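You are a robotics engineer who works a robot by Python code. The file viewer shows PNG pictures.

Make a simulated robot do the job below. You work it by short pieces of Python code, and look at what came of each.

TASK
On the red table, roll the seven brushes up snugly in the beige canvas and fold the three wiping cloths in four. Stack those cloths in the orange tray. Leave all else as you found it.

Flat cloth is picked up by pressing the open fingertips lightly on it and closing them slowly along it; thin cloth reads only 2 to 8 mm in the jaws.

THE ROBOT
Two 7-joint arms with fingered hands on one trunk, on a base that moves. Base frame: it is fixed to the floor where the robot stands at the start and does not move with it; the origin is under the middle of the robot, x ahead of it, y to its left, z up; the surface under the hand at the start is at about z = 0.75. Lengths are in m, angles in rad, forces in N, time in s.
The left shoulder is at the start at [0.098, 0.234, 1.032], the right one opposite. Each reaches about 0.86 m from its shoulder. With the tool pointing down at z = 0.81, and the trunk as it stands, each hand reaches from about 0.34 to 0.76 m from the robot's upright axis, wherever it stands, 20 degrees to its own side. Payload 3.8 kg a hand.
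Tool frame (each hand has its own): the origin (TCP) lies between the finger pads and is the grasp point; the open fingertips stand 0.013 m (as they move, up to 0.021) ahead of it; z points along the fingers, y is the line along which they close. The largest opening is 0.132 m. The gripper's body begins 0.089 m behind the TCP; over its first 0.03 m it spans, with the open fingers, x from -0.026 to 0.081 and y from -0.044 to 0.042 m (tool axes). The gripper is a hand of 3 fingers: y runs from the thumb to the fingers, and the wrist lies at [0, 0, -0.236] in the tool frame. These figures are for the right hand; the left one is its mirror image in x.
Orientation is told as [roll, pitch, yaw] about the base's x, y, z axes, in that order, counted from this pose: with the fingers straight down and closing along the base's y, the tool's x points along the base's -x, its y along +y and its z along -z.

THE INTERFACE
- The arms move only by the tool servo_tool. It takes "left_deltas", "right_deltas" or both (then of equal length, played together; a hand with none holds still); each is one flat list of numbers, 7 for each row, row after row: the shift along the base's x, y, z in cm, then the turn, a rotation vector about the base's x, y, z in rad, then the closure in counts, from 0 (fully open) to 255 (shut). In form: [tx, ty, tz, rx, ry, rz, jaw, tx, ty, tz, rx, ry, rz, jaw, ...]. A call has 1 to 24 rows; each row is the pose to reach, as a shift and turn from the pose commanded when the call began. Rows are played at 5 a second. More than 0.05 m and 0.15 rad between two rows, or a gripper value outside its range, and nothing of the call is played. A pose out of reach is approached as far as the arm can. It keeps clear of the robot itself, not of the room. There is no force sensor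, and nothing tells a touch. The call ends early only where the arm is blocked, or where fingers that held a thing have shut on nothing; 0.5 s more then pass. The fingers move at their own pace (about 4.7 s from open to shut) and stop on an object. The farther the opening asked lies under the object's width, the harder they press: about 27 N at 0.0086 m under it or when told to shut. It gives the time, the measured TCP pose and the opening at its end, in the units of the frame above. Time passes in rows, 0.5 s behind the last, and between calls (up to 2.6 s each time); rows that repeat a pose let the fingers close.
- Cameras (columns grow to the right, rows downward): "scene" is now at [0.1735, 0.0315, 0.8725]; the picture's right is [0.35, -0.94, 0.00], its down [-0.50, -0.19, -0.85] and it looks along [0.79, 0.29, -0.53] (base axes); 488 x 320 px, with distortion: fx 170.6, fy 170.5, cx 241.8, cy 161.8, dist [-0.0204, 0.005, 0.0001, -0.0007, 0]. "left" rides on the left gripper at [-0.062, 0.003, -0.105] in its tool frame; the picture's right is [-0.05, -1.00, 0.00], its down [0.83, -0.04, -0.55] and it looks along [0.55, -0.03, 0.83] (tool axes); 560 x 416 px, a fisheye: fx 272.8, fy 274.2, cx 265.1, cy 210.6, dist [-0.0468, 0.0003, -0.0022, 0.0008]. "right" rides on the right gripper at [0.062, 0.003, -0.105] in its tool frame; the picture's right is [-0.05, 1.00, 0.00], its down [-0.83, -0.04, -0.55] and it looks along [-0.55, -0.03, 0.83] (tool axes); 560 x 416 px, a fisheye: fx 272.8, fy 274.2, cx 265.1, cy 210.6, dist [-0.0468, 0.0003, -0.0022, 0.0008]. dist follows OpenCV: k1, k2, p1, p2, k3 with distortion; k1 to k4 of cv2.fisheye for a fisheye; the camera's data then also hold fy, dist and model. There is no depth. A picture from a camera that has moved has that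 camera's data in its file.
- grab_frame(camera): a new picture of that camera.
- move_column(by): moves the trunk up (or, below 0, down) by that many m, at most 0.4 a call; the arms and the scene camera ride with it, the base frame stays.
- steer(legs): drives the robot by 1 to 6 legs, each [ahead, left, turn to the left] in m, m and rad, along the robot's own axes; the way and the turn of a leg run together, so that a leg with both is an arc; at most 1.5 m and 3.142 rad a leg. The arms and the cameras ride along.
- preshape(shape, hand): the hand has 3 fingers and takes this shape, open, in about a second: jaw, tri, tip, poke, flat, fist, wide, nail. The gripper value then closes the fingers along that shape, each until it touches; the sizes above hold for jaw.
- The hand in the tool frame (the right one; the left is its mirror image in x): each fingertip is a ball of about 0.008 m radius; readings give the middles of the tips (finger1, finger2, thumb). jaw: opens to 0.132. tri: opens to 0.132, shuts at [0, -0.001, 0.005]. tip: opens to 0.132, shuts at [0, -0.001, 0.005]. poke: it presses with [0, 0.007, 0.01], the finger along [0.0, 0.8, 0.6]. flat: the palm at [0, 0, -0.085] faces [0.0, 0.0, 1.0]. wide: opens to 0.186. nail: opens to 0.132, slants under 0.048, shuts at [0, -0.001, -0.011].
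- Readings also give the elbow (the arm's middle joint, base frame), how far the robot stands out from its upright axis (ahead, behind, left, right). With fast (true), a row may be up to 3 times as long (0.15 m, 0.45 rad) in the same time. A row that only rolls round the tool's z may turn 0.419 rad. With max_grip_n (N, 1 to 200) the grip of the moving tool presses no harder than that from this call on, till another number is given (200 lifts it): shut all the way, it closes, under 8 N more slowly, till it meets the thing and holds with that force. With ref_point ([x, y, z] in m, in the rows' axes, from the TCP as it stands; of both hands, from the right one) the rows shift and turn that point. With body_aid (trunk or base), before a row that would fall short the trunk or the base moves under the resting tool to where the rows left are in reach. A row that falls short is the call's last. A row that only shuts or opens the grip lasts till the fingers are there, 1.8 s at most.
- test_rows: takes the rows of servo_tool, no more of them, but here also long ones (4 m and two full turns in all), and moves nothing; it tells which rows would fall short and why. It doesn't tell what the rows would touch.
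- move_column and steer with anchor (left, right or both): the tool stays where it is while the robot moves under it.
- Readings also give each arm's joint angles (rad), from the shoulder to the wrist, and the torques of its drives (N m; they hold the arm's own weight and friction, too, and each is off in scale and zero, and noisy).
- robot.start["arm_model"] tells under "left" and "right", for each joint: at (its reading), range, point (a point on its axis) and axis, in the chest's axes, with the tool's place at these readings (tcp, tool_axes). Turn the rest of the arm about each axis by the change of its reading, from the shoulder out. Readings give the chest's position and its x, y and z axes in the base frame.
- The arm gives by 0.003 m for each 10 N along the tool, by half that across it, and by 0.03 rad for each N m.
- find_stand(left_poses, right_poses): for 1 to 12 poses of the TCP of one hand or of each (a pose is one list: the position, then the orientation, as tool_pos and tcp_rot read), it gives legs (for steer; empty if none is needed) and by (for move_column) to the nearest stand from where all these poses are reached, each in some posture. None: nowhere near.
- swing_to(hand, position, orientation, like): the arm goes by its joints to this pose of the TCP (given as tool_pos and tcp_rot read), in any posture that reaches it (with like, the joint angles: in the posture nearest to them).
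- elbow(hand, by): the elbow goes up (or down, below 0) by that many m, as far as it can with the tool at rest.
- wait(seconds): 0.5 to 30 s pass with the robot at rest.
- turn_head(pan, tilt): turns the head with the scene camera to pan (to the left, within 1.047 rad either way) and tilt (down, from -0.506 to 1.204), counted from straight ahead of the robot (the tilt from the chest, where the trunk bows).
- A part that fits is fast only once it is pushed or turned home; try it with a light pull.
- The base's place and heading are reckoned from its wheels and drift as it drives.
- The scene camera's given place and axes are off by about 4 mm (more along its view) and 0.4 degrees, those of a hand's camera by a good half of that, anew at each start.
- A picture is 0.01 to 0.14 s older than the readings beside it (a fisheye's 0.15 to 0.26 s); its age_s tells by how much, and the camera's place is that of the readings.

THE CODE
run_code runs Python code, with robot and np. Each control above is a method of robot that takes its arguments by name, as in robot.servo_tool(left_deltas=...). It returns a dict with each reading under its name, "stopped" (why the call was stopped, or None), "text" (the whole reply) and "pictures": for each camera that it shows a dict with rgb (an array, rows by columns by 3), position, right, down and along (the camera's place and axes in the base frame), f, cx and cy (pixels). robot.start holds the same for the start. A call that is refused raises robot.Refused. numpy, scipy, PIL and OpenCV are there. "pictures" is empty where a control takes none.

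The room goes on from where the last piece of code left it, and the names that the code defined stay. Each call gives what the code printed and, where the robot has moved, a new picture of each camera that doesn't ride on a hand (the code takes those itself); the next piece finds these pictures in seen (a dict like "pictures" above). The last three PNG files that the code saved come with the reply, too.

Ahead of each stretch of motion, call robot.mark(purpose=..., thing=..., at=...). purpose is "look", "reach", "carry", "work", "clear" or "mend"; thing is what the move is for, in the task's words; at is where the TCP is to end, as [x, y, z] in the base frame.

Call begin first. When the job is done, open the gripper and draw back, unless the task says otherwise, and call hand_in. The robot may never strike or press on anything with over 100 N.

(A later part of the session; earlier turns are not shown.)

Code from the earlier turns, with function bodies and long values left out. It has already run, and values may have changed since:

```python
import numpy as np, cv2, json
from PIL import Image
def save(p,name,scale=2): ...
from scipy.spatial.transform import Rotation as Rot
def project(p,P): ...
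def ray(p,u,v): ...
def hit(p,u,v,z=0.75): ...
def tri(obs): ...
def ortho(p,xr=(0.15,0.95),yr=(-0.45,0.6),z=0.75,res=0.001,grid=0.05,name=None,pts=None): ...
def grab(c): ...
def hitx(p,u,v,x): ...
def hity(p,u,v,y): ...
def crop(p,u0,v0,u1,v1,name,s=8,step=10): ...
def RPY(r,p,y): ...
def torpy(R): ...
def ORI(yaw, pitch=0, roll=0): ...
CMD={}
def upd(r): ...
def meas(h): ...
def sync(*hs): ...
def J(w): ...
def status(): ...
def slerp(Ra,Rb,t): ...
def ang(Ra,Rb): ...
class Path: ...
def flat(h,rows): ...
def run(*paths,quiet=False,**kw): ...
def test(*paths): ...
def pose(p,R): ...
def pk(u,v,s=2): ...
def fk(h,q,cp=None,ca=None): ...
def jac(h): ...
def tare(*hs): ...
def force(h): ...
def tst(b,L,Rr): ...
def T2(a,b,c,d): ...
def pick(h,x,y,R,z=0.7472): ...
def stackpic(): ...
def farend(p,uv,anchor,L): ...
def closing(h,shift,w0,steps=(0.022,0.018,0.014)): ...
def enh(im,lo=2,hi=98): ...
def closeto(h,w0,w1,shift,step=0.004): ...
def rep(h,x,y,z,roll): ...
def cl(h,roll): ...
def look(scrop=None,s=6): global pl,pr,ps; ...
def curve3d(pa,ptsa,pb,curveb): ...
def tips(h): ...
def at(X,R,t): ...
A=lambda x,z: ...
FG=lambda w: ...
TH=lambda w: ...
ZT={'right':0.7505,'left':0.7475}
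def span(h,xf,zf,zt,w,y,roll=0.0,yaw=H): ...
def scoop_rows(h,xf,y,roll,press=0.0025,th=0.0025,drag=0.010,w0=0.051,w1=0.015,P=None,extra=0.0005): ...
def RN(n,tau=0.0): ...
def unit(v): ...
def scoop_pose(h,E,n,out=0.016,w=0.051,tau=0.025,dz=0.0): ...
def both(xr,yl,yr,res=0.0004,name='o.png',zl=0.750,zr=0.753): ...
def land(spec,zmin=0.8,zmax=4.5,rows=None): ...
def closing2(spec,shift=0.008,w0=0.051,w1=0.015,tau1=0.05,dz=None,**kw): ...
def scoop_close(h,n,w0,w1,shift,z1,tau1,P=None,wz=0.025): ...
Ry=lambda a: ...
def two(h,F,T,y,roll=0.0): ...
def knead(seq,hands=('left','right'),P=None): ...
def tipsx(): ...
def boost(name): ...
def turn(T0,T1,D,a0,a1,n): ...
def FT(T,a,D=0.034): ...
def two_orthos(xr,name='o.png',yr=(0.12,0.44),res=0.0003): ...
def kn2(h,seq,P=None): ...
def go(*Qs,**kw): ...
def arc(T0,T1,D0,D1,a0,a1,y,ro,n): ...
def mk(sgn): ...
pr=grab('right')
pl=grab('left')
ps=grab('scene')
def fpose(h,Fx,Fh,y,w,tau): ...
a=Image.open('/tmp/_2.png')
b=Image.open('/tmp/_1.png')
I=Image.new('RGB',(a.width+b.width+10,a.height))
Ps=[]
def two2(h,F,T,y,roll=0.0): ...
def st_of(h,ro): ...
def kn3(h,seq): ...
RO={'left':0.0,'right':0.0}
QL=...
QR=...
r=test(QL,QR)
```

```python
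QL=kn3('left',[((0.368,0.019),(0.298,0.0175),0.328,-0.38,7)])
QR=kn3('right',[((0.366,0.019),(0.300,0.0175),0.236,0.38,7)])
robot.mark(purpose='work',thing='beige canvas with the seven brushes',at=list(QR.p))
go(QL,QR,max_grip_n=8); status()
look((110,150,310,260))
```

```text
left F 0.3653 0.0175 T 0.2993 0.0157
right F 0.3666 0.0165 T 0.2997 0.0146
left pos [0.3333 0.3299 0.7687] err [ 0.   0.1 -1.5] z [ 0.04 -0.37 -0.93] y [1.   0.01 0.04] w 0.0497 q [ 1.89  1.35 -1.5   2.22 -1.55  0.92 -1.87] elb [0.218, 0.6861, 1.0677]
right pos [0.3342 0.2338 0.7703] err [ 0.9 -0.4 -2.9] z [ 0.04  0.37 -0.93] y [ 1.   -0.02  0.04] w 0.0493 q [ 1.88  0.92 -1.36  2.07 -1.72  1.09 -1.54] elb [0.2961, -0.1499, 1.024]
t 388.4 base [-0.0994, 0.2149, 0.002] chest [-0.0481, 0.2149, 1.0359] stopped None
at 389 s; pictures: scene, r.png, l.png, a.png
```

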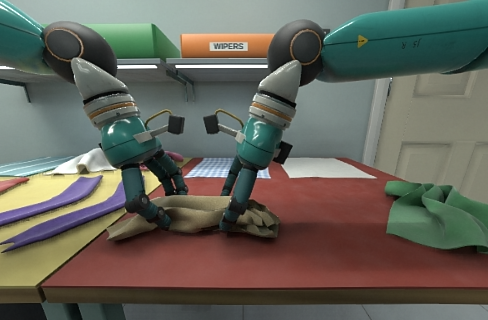

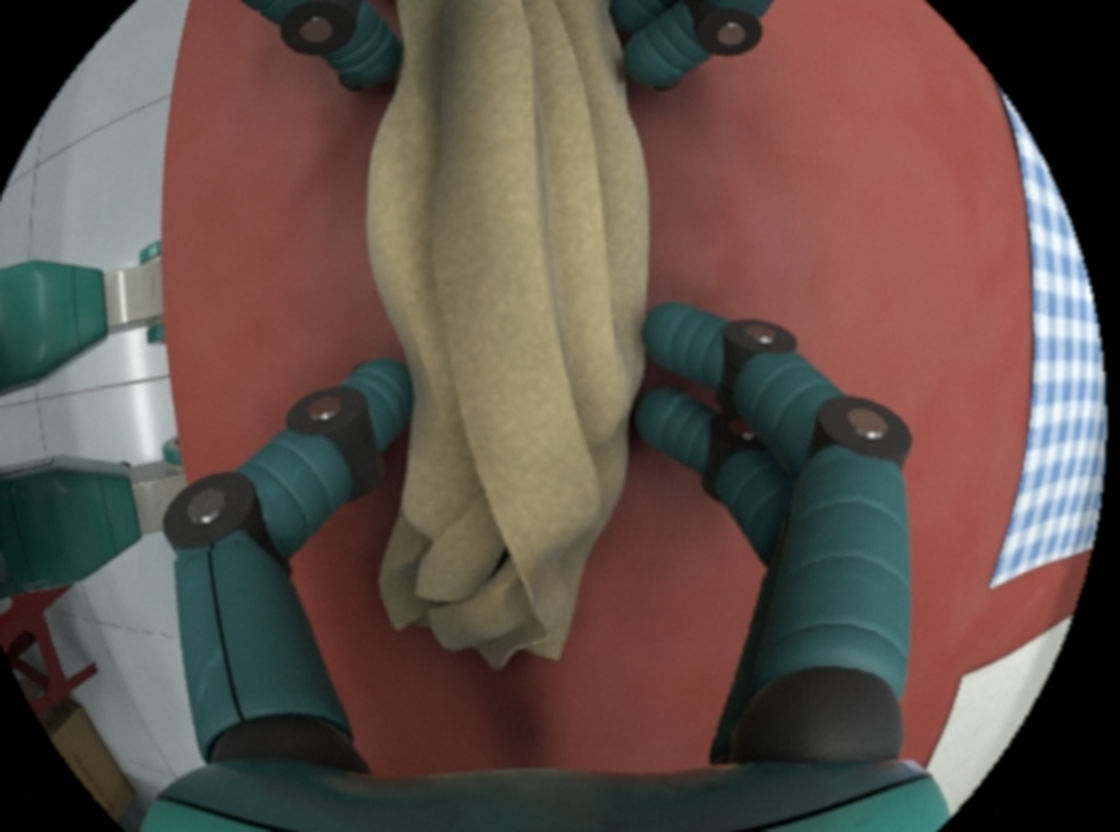

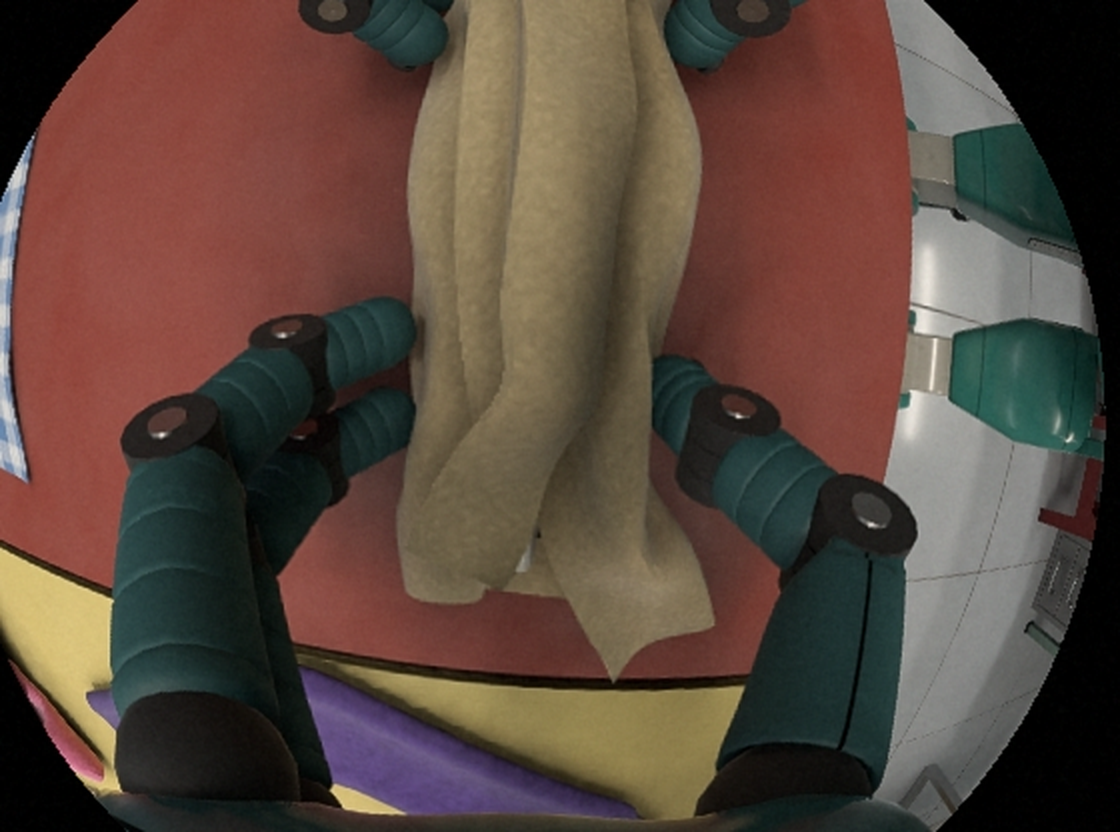

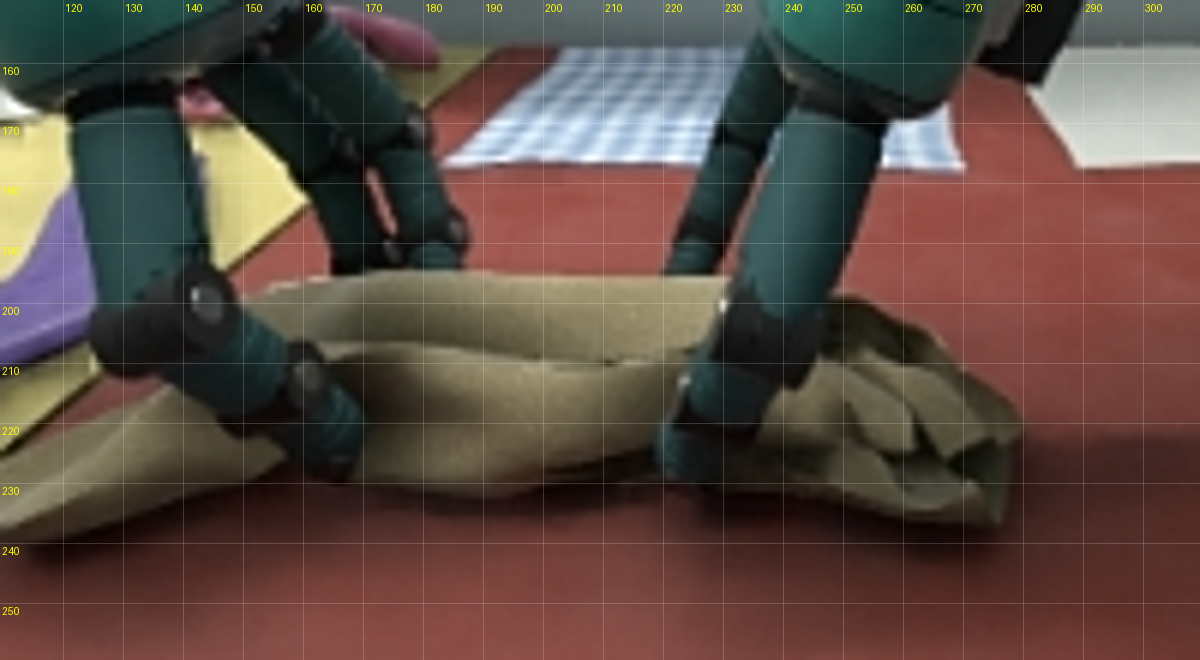

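```python
QL=kn3('left',[((0.362,0.0165),(0.307,0.0165),0.328,-0.38,5)])
QR=kn3('right',[((0.362,0.0165),(0.307,0.0165),0.236,0.38,5)])
robot.mark(purpose='mend',thing='beige canvas with the seven brushes',at=list(QR.p))
go(QL,QR,max_grip_n=8); status()
look((110,150,310,260))
```

```text
left F 0.361 0.0162 T 0.3084 0.0164
right F 0.3635 0.0151 T 0.3114 0.0148
left pos [0.335  0.3301 0.7674] err [ 0.1  0.3 -1. ] z [ 0.03 -0.37 -0.93] y [1.   0.01 0.03] w 0.038 q [ 1.89  1.35 -1.5   2.2  -1.54  0.92 -1.88] elb [0.219, 0.6851, 1.067]
right pos [0.3367 0.2334 0.7701] err [ 1.8 -0.8 -1.3] z [ 0.03  0.37 -0.93] y [ 1.   -0.01  0.03] w 0.0376 q [ 1.88  0.92 -1.36  2.05 -1.69  1.08 -1.58] elb [0.2951, -0.15, 1.0231]
t 390.4 base [-0.0994, 0.2149, 0.002] chest [-0.0482, 0.2148, 1.036] stopped None
at 391 s; pictures: scene, r.png, l.png, a.png
```

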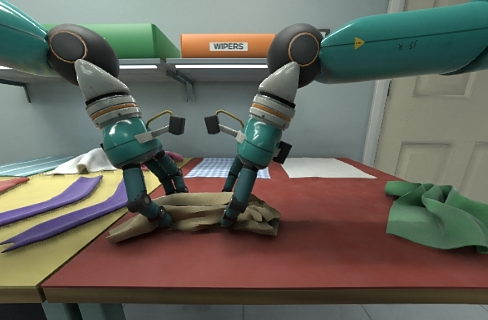

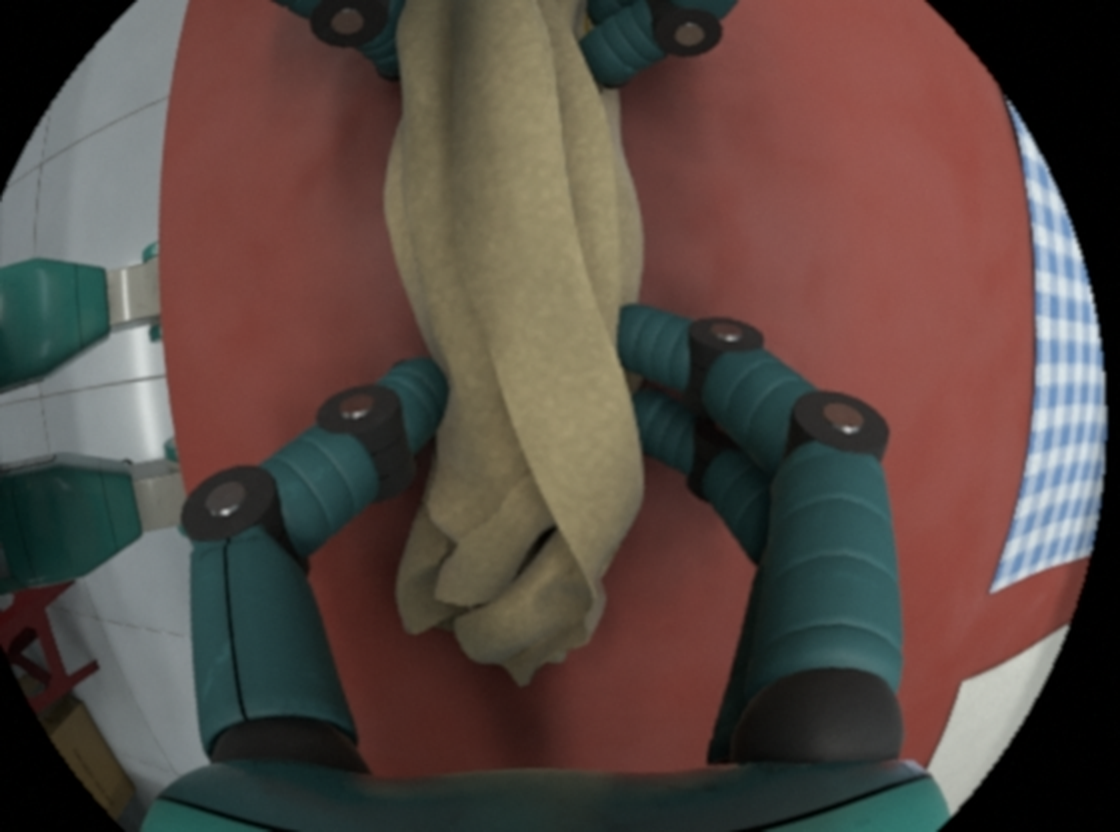

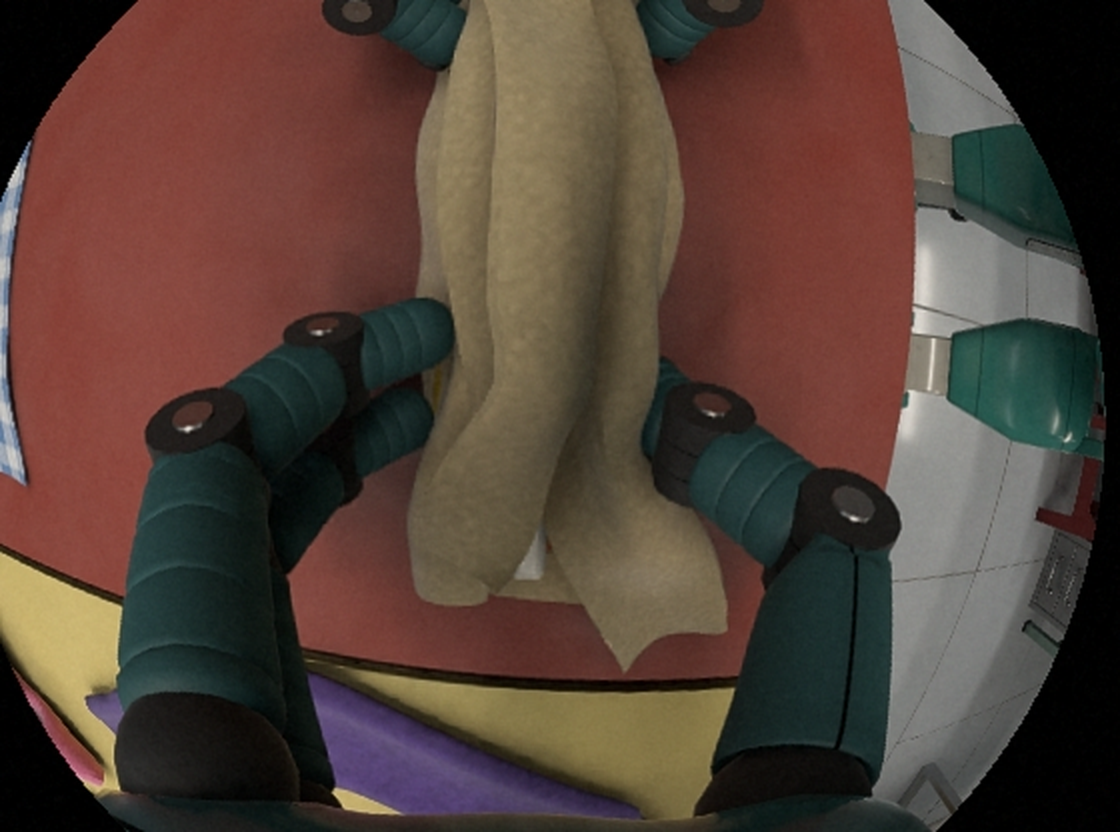

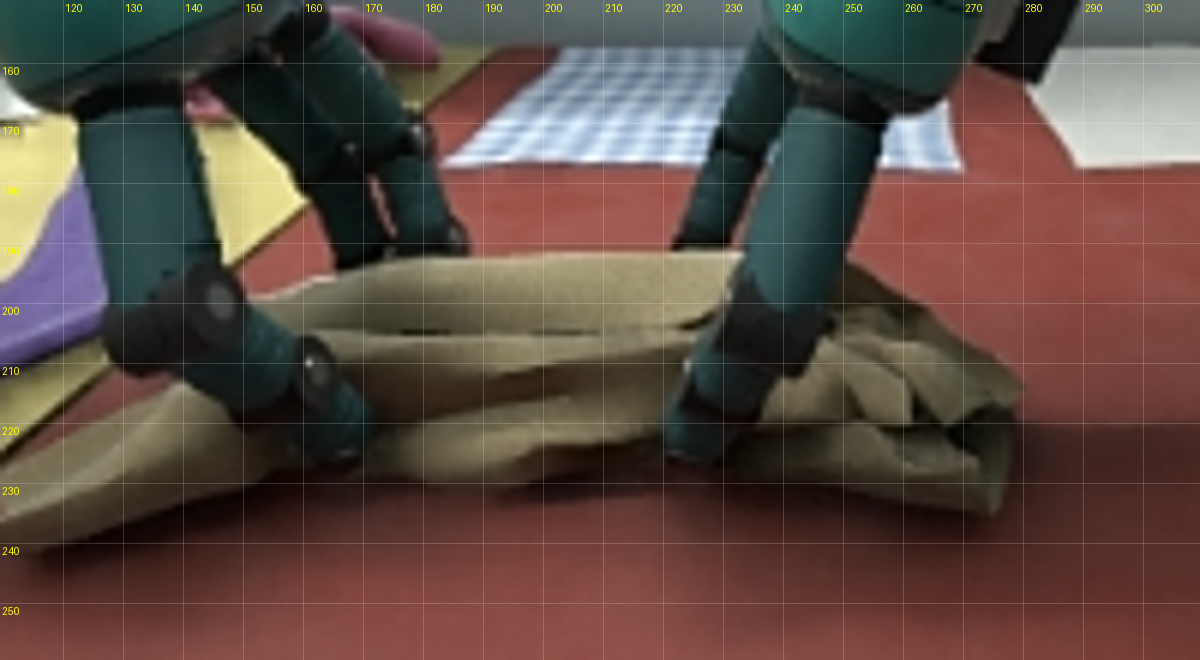

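```python
def arc2(F0,F1,D0,D1,a0,a1,y,ro,n):
    out=[]
    for i in range(1,n+1):
        f=i/n; a=a0+(a1-a0)*f; D=D0+(D1-D0)*f; F=np.array(F0)*(1-f)+np.array(F1)*f
        out.append((tuple(F),(F[0]-D*np.cos(a),F[1]+D*np.sin(a)*np.cos(ro)),y,ro,1))
    return out
QL=kn3('left',arc2((0.362,0.0165),(0.372,0.0150),0.055,0.055,0.0,0.66,0.328,-0.38,10))
QR=kn3('right',arc2((0.362,0.0165),(0.372,0.0150),0.055,0.054,0.0,0.66,0.236,0.38,10))
r=test(QL,QR)
if 'every row' in r['text']:
    robot.mark(purpose='work',thing='beige canvas with the seven brushes',at=list(QR.p))
    go(QL,QR,max_grip_n=8); status()
    look((110,150,310,260))
```

```text
every row is in reach
left fingertips at the last pose, as now bent (base frame): [[0.371, 0.312, 0.767], [0.373, 0.333, 0.755], [0.329, 0.334, 0.791]]
right fingertips at the last pose, as now bent (base frame): [[0.373, 0.252, 0.768], [0.375, 0.231, 0.757], [0.33, 0.229, 0.793]]
left F 0.3717 0.0131 T 0.3282 0.0444
right F 0.3718 0.0121 T 0.3331 0.041
left pos [0.3538 0.3296 0.7791] err [-0.3  0.3 -1.9] z [-0.59 -0.3  -0.75] y [ 0.81 -0.22 -0.55] w 0.0378 q [ 1.87  1.   -1.45  1.45 -0.86  1.54 -2.49] elb [0.2838, 0.6019, 1.0259]
right pos [0.3555 0.2346 0.7809] err [ 1.1 -0.1 -2.9] z [-0.59  0.31 -0.75] y [ 0.81  0.22 -0.55] w 0.034 q [ 1.84  0.65 -1.27  1.27 -0.98  1.56 -2.28] elb [0.3138, -0.0739, 0.9869]
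t 394.5 base [-0.0993, 0.2149, 0.002] chest [-0.0481, 0.2148, 1.037] stopped None
at 395 s; pictures: scene, r.png, l.png, a.png
```

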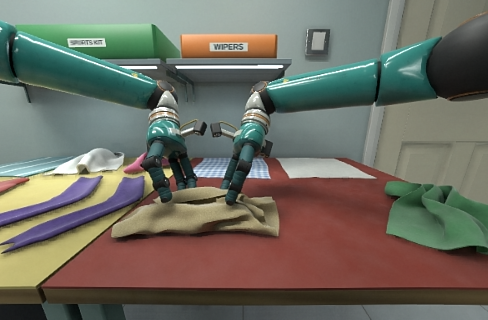

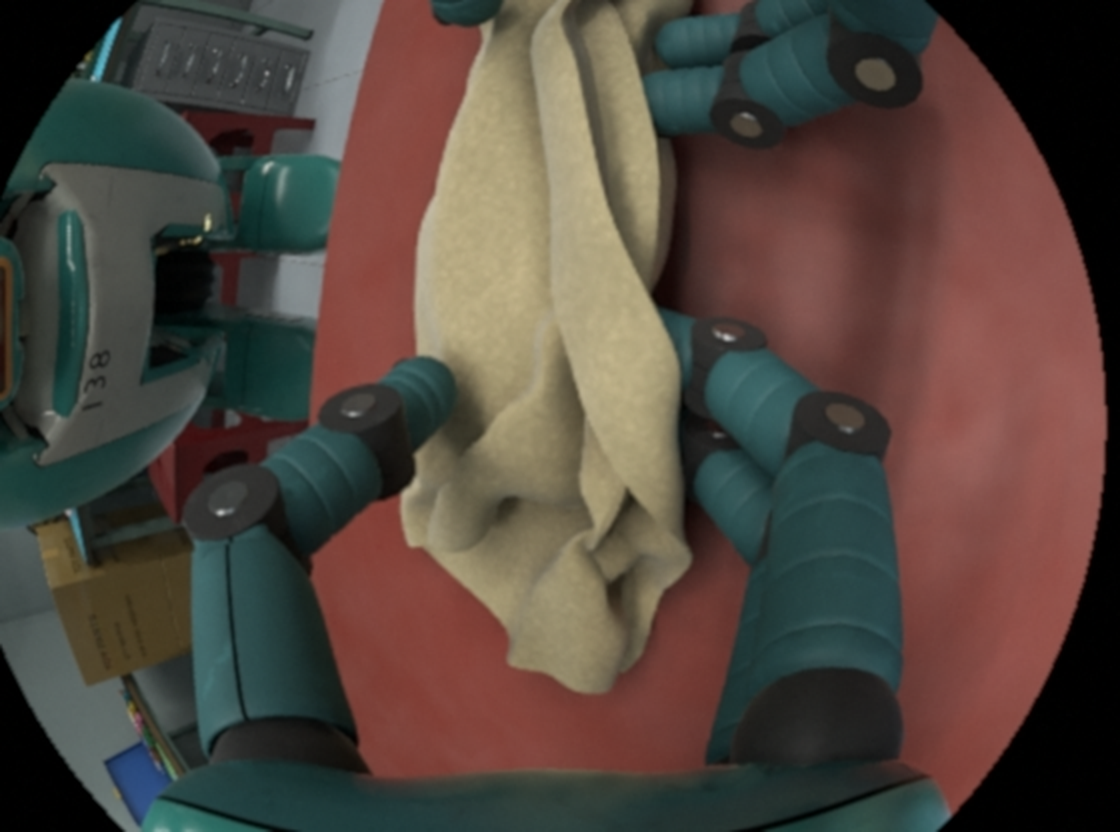

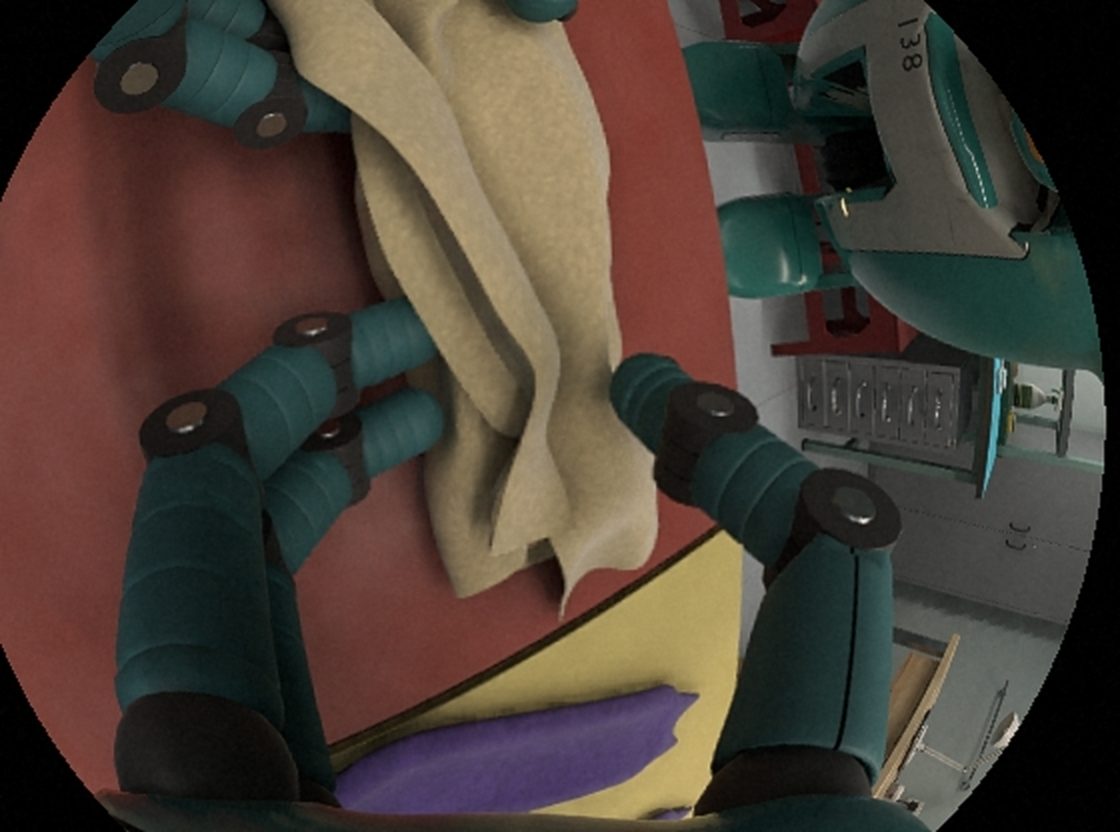

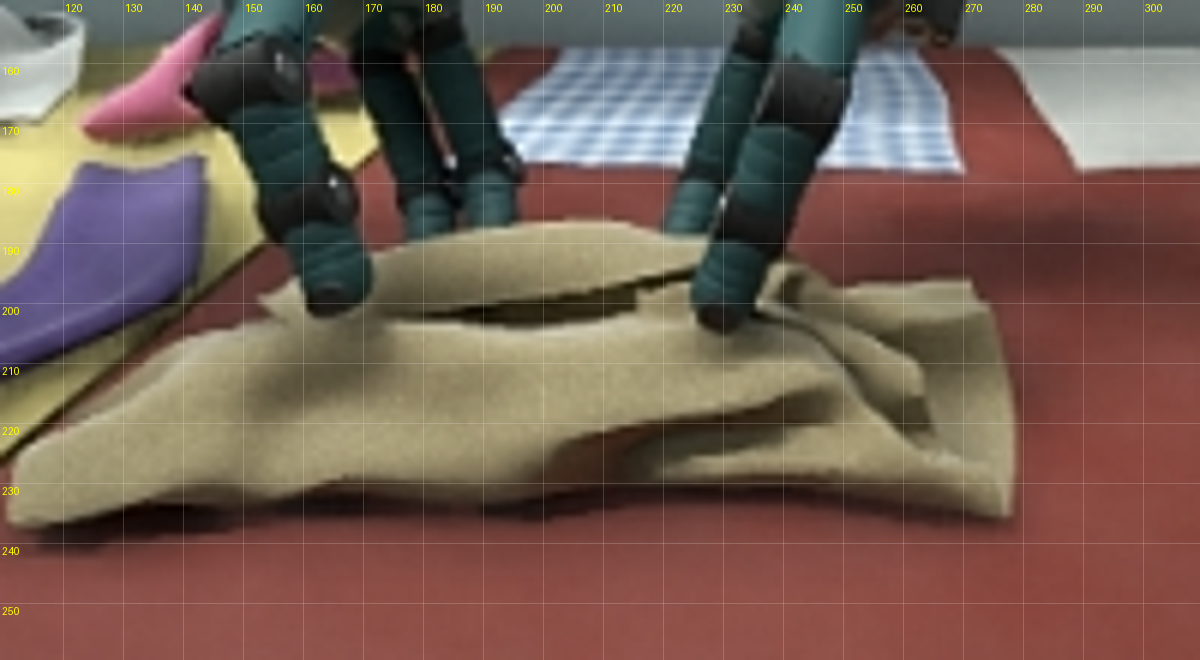

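```python
sc=[(152,199.5),(160,201),(175,200.5),(190,200),(200,198.8),(210,197),(220,195),(226,194),(236,194),(245,198)]
print('right cam')
curve3d(pr,[(267,25),(272,70),(276,120),(278,155),(288,190),(303,230),(315,248)],ps,sc)
print('left cam')
curve3d(pl,[(200,8),(222,50),(236,92),(255,135),(277,168),(275,215),(282,262)],ps,sc)
crop(pr,190,0,380,360,'b.png',s=4)
crop(pl,130,0,350,330,'c.png',s=4)
```

```text
right cam
(267, 25) [0.3404 0.3156 0.7831] 0.0002
(272, 70) [0.3471 0.2913 0.7816] 0.0
(276, 120) [0.3546 0.2677 0.7825] 0.0001
(278, 155) [0.3594 0.2529 0.7836] 0.0001
(288, 190) [0.3664 0.2396 0.7822] 0.0002
(303, 230) [0.3749 0.2234 0.7771] 0.0001
(315, 248) [0.3799 0.2146 0.7703] 0.0001
left cam
(200, 8) [0.3701 0.2409 0.7805] 0.0001
(222, 50) [0.3625 0.2629 0.78  ] 0.0001
(236, 92) [0.358  0.2825 0.778 ] 0.0
(255, 135) [0.3521 0.3028 0.7777] 0.0002
(277, 168) [0.3455 0.3188 0.7804] 0.0001
(275, 215) [0.3489 0.3407 0.7777] 0.0001
(282, 262) [0.3502 0.3645 0.7788] 0.0001
at 395 s; pictures: b.png, c.png
```

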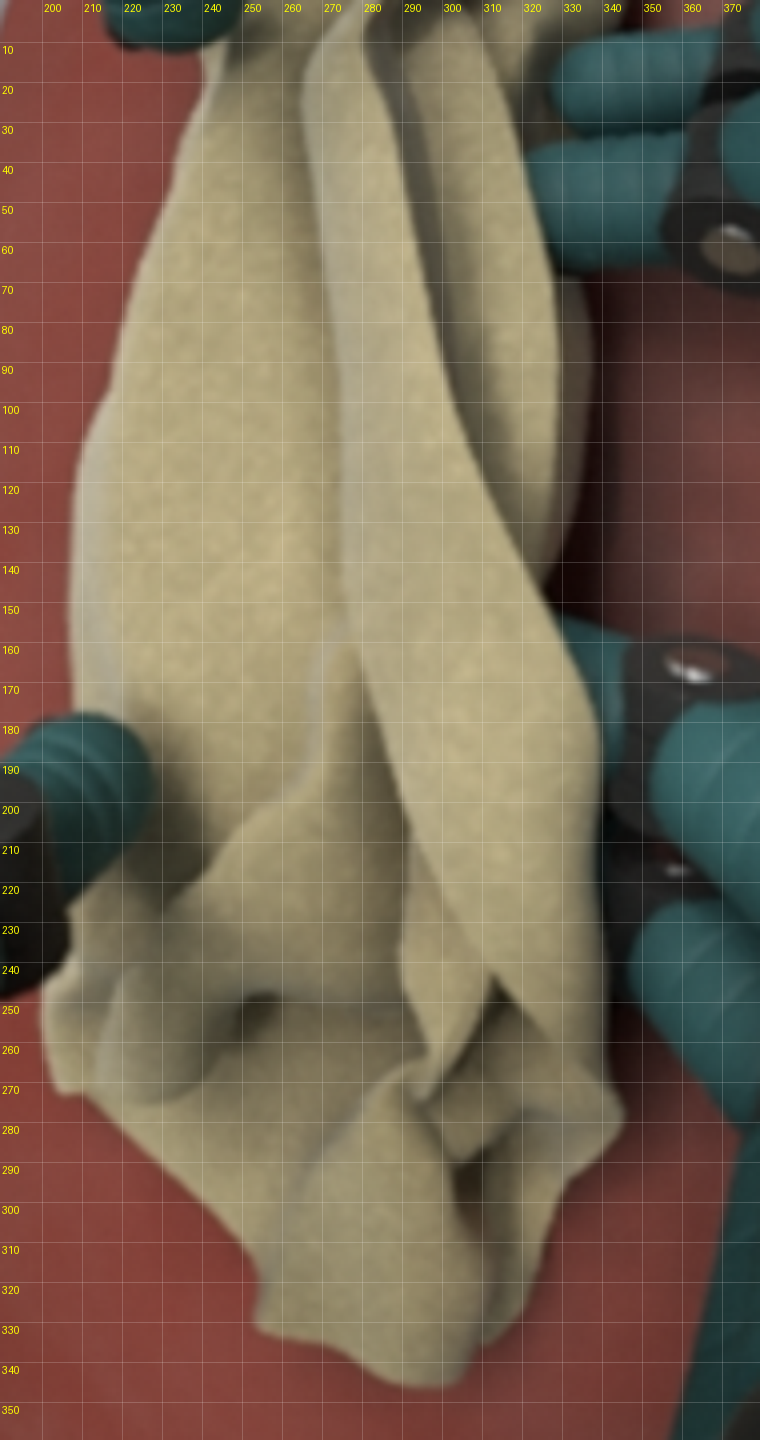

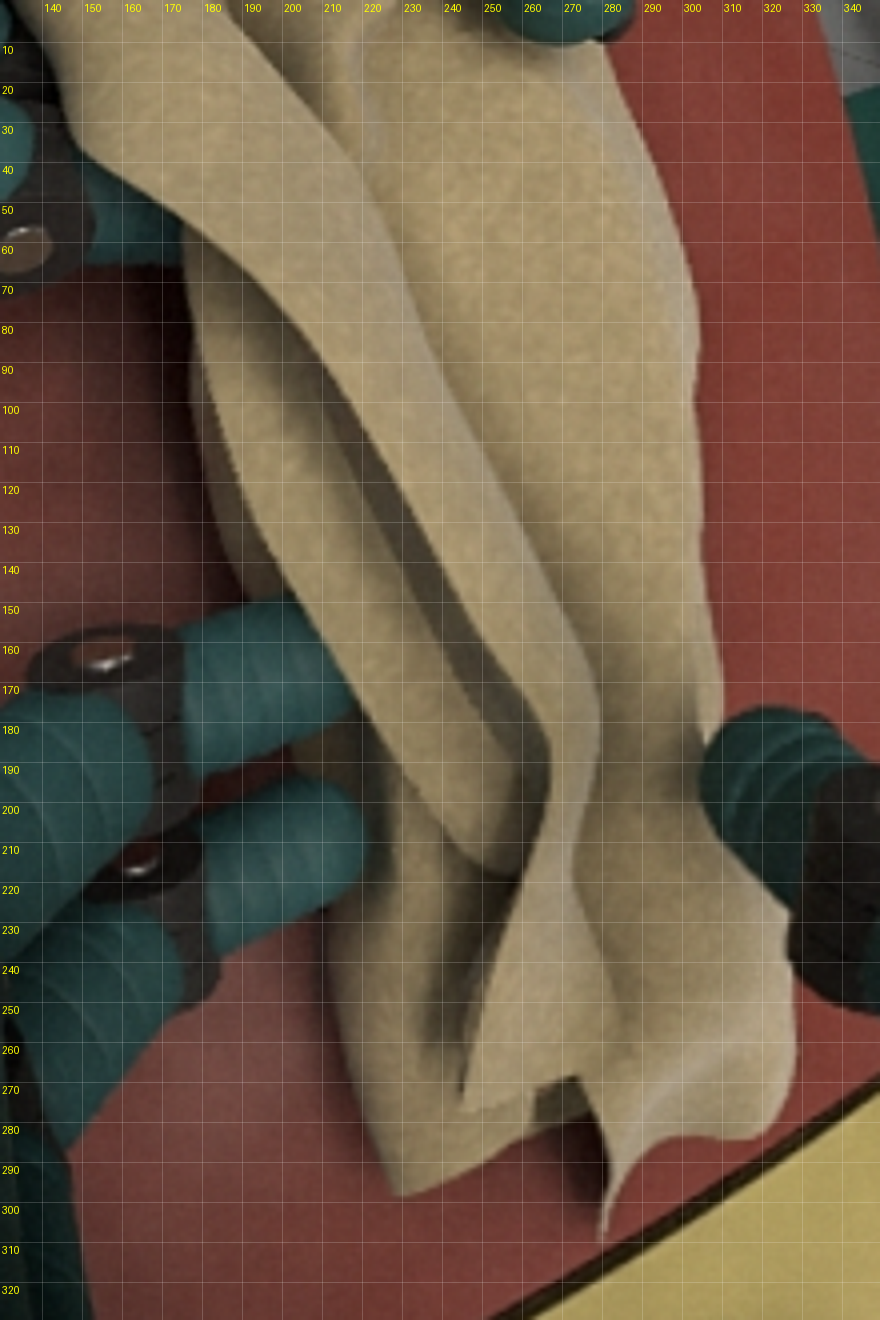

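```python
sc=[(160,196),(170,191),(180,189),(200,187),(215,187),(226,189),(238,193),(245,196)]
curve3d(pr,[(280,10),(287,40),(297,85),(310,120),(325,150),(330,190)],ps,sc)
curve3d(pl,[(155,20),(200,80),(225,115),(250,160),(264,190),(258,220)],ps,sc)
for h in ('left','right'): print(h,tips(h))
```

```text
(280, 10) [0.3564 0.3154 0.7966] 0.0001
(287, 40) [0.3621 0.3002 0.7959] 0.0
(297, 85) [0.369  0.2812 0.7944] 0.0001
(310, 120) [0.3753 0.2691 0.7918] 0.0002
(325, 150) [0.3818 0.259  0.7879] 0.0001
(330, 190) [0.3852 0.2444 0.7833] 0.0002
(155, 20) [0.3908 0.247  0.7815] 0.0
(200, 80) [0.379  0.2788 0.7902] 0.0002
(225, 115) [0.3728 0.2934 0.7925] 0.0002
(250, 160) [0.3662 0.3114 0.7931] 0.0
(264, 190) [0.3625 0.3238 0.7931] 0.0001
(258, 220) [0.3656 0.3354 0.7896] 0.0001
left [[0.3715 0.3117 0.7647]
 [0.3719 0.334  0.7564]
 [0.3282 0.3349 0.7919]]
right [[0.372  0.2527 0.7672]
 [0.3715 0.2312 0.7579]
 [0.3331 0.2305 0.7915]]
at 395 s; pictures: none, as the robot has not moved
```

```python
QL=kn3('left',[((0.398,0.017),(0.330,0.042),0.330,-0.38,5),((0.425,0.026),(0.336,0.0385),0.332,-0.38,5),((0.452,0.034),(0.362,0.037),0.332,-0.36,4),((0.476,0.032),(0.386,0.029),0.332,-0.35,4),((0.492,0.028),(0.402,0.018),0.332,-0.34,3)])
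QR=kn3('right',[((0.400,0.016),(0.335,0.041),0.234,0.38,5),((0.437,0.026),(0.350,0.0375),0.230,0.38,5),((0.462,0.032),(0.372,0.033),0.228,0.36,4),((0.483,0.030),(0.393,0.026),0.228,0.35,4),((0.497,0.028),(0.407,0.018),0.228,0.34,3)])
r=test(QL,QR)
if 'every row' in r['text']:
    robot.mark(purpose='mend',thing='outer flap of the beige canvas',at=list(QR.p))
    go(QL,QR,max_grip_n=20); status()
    look((110,150,310,260))
```

```text
every row is in reach
left fingertips at the last pose, as now bent (base frame): [[0.473, 0.322, 0.776], [0.473, 0.345, 0.768], [0.42, 0.331, 0.766]]
right fingertips at the last pose, as now bent (base frame): [[0.478, 0.238, 0.777], [0.479, 0.215, 0.77], [0.428, 0.228, 0.768]]
left F 0.4919 0.0272 T 0.4041 0.0165
right F 0.4975 0.0259 T 0.4101 0.0155
left pos [0.4476 0.3331 0.7737] err [ 0.7 -0.5 -1.3] z [ 0.13 -0.33 -0.93] y [0.99 0.05 0.12] w 0.0716 q [ 1.96  1.21 -1.52  1.85 -1.47  0.96 -2.07] elb [0.251, 0.6511, 1.066]
right pos [0.4532 0.2255 0.7757] err [ 1.3 -0.9 -2.3] z [ 0.14  0.33 -0.93] y [ 0.99 -0.05  0.13] w 0.0716 q [ 1.94  0.86 -1.38  1.7  -1.63  1.09 -1.84] elb [0.306, -0.126, 1.0309]
t 399.3 base [-0.0994, 0.2149, 0.002] chest [-0.0475, 0.2151, 1.0337] stopped None
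at 399 s; pictures: scene, r.png, l.png, a.png
```

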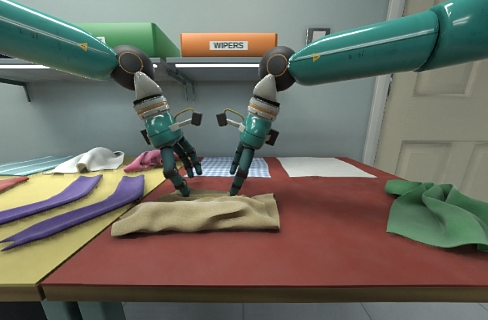

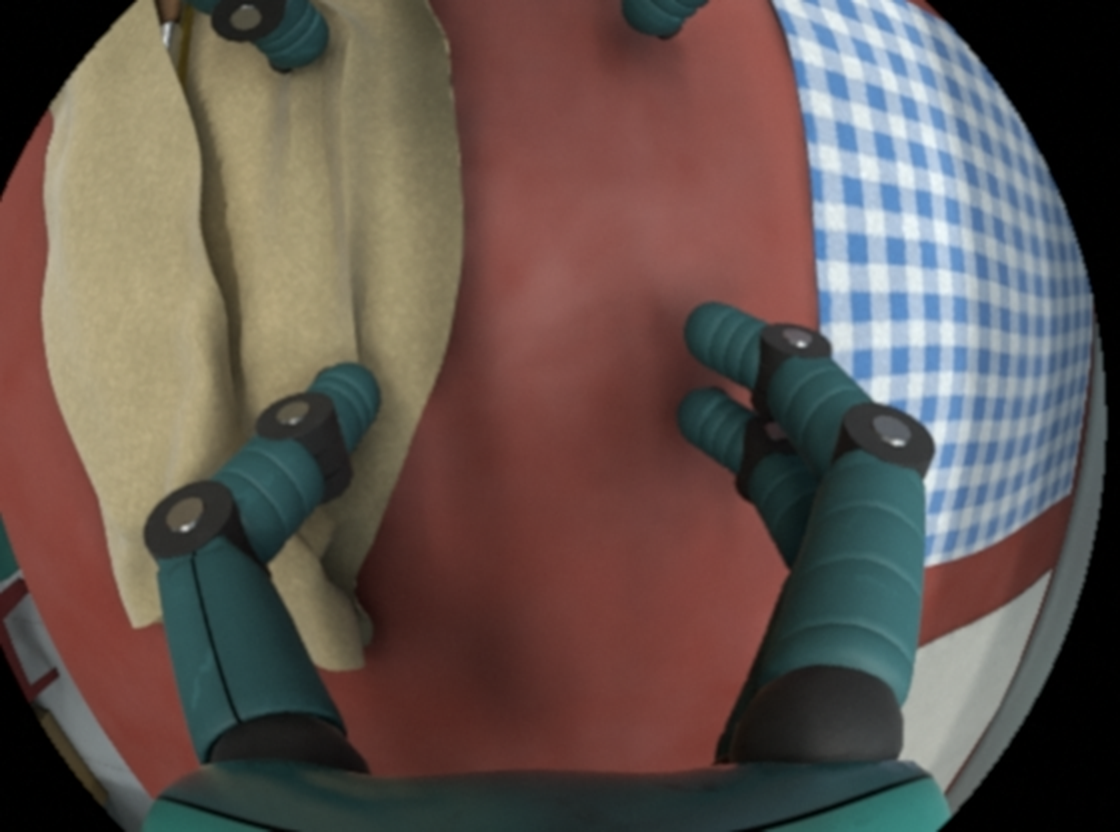

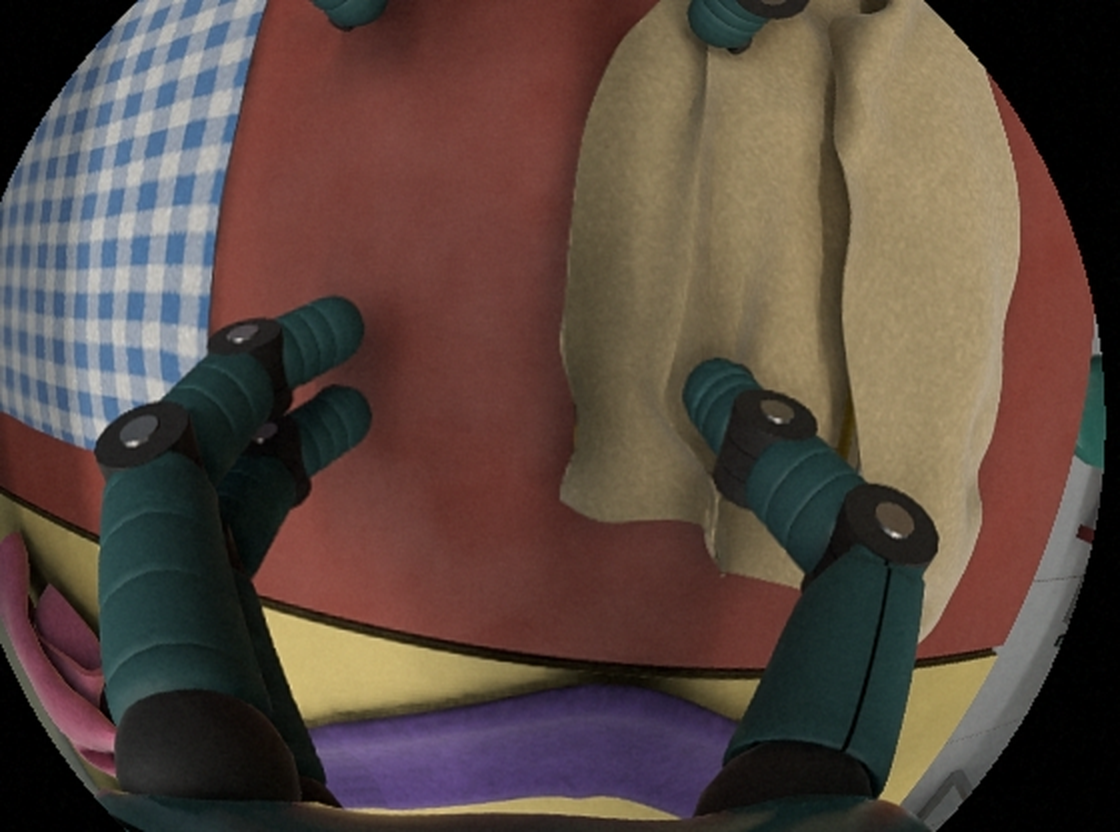

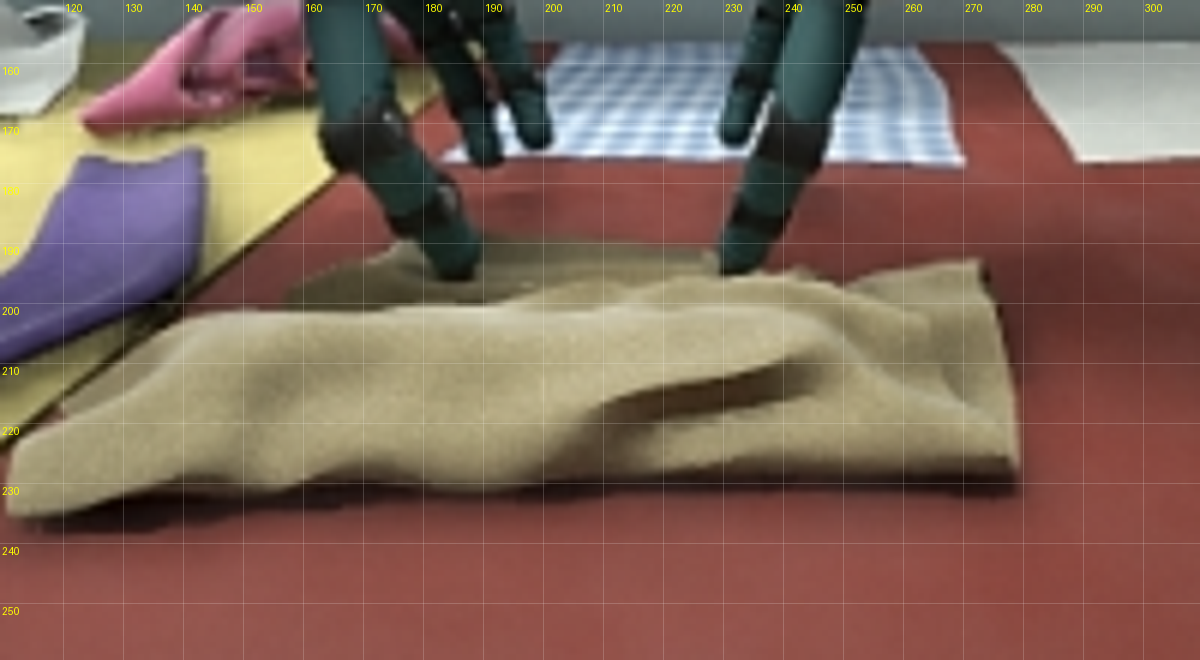

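```python
both((0.27,0.48),(0.26,0.42),(0.13,0.34),res=0.0003)
```

```text
at 399 s; pictures: _1.png, _2.png, o.png
```

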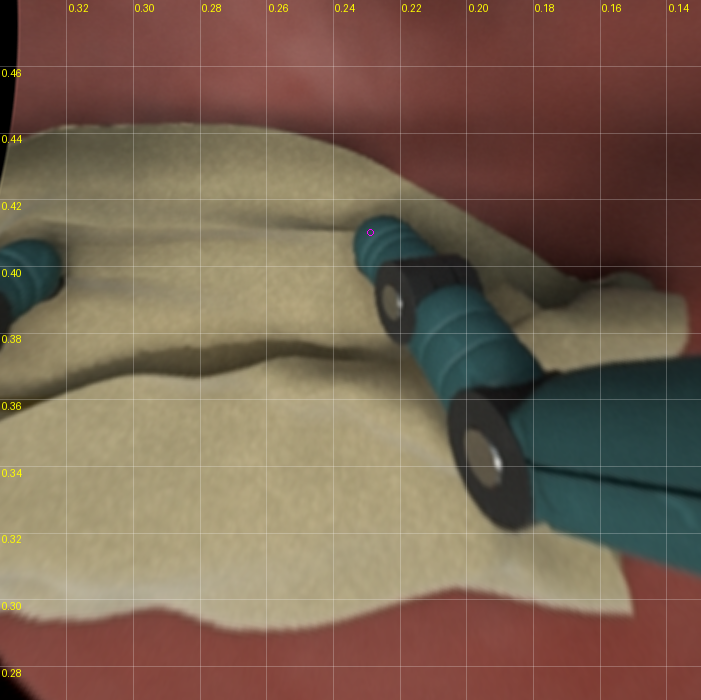

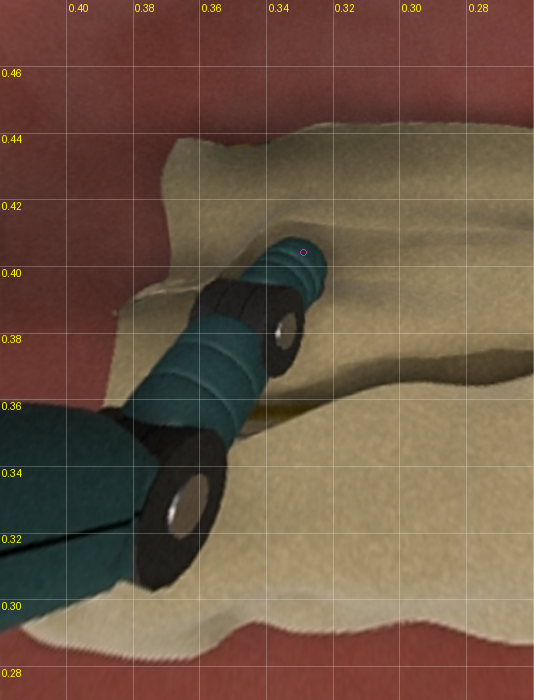

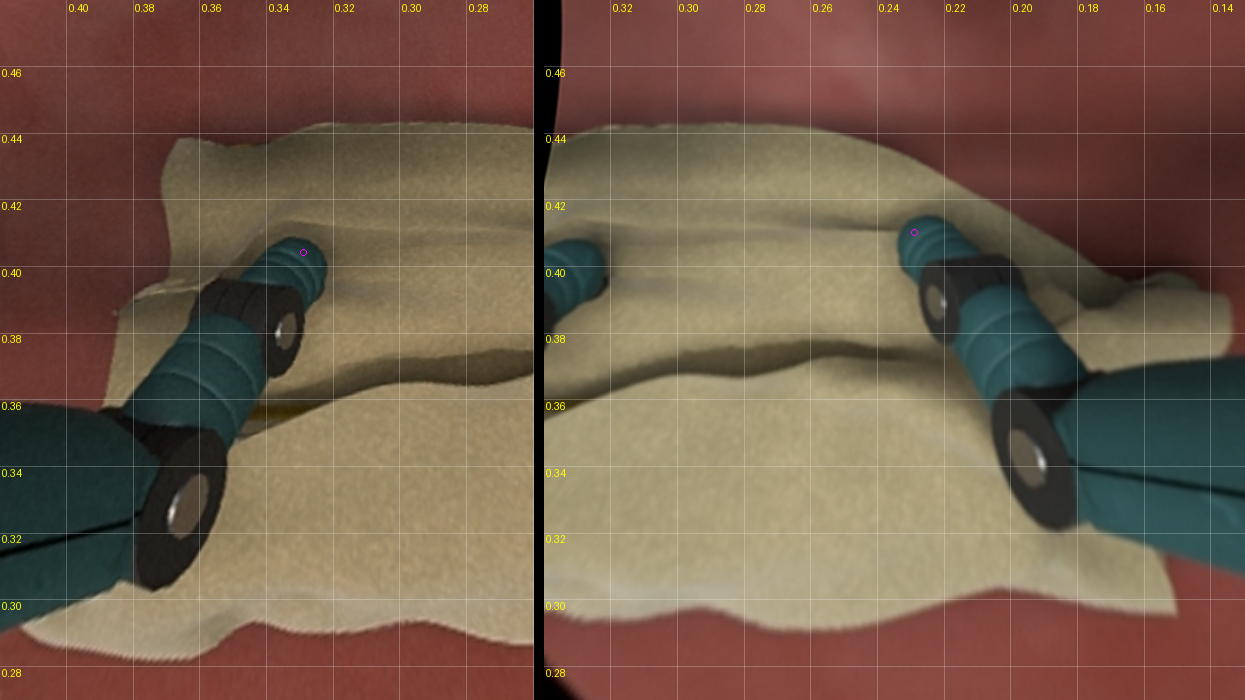

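```python
QL=kn3('left',[((0.482,0.050),(0.392,0.048),0.334,-0.32,3),((0.388,0.052),(0.286,0.052),0.318,-0.15,5),((0.381,0.0165),(0.278,0.0160),0.306,-0.04,4)])
QR=kn3('right',[((0.492,0.034),(0.408,0.026),0.228,0.34,3),((0.482,0.034),(0.410,0.026),0.232,0.32,5),((0.478,0.028),(0.414,0.016),0.254,0.30,2),((0.478,0.020),(0.414,0.0065),0.254,0.30,2)])
r=test(QL,QR)
if 'every row' in r['text']:
    robot.mark(purpose='reach',thing='beige canvas with the seven brushes',at=list(QL.p))
    go(QL,QR,max_grip_n=6); status()
    look((110,150,310,260))
```

```text
every row is in reach
left fingertips at the last pose, as now bent (base frame): [[0.374, 0.294, 0.763], [0.374, 0.318, 0.762], [0.285, 0.306, 0.762]]
right fingertips at the last pose, as now bent (base frame): [[0.49, 0.262, 0.774], [0.49, 0.239, 0.767], [0.404, 0.256, 0.751]]
left F 0.3798 0.0151 T 0.2788 0.0139
right F 0.4774 0.0218 T 0.4178 0.0096
left pos [0.33   0.3064 0.7665] err [ 0.1  0.2 -2. ] z [ 0.02 -0.04 -1.  ] y [1.   0.   0.02] w 0.0844 q [ 2.09  1.04 -1.61  2.12 -1.58  1.24 -1.61] elb [0.282, 0.5991, 1.087]
right pos [0.4459 0.2526 0.7696] err [ 0.5 -0.   1.3] z [ 0.24  0.29 -0.93] y [ 0.97 -0.07  0.23] w 0.0468 q [ 1.98  0.78 -1.44  1.75 -1.81  1.08 -1.63] elb [0.3131, -0.101, 1.037]
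t 402.2 base [-0.0994, 0.2149, 0.002] chest [-0.0486, 0.215, 1.0373] stopped None
at 402 s; pictures: scene, r.png, l.png, a.png
```

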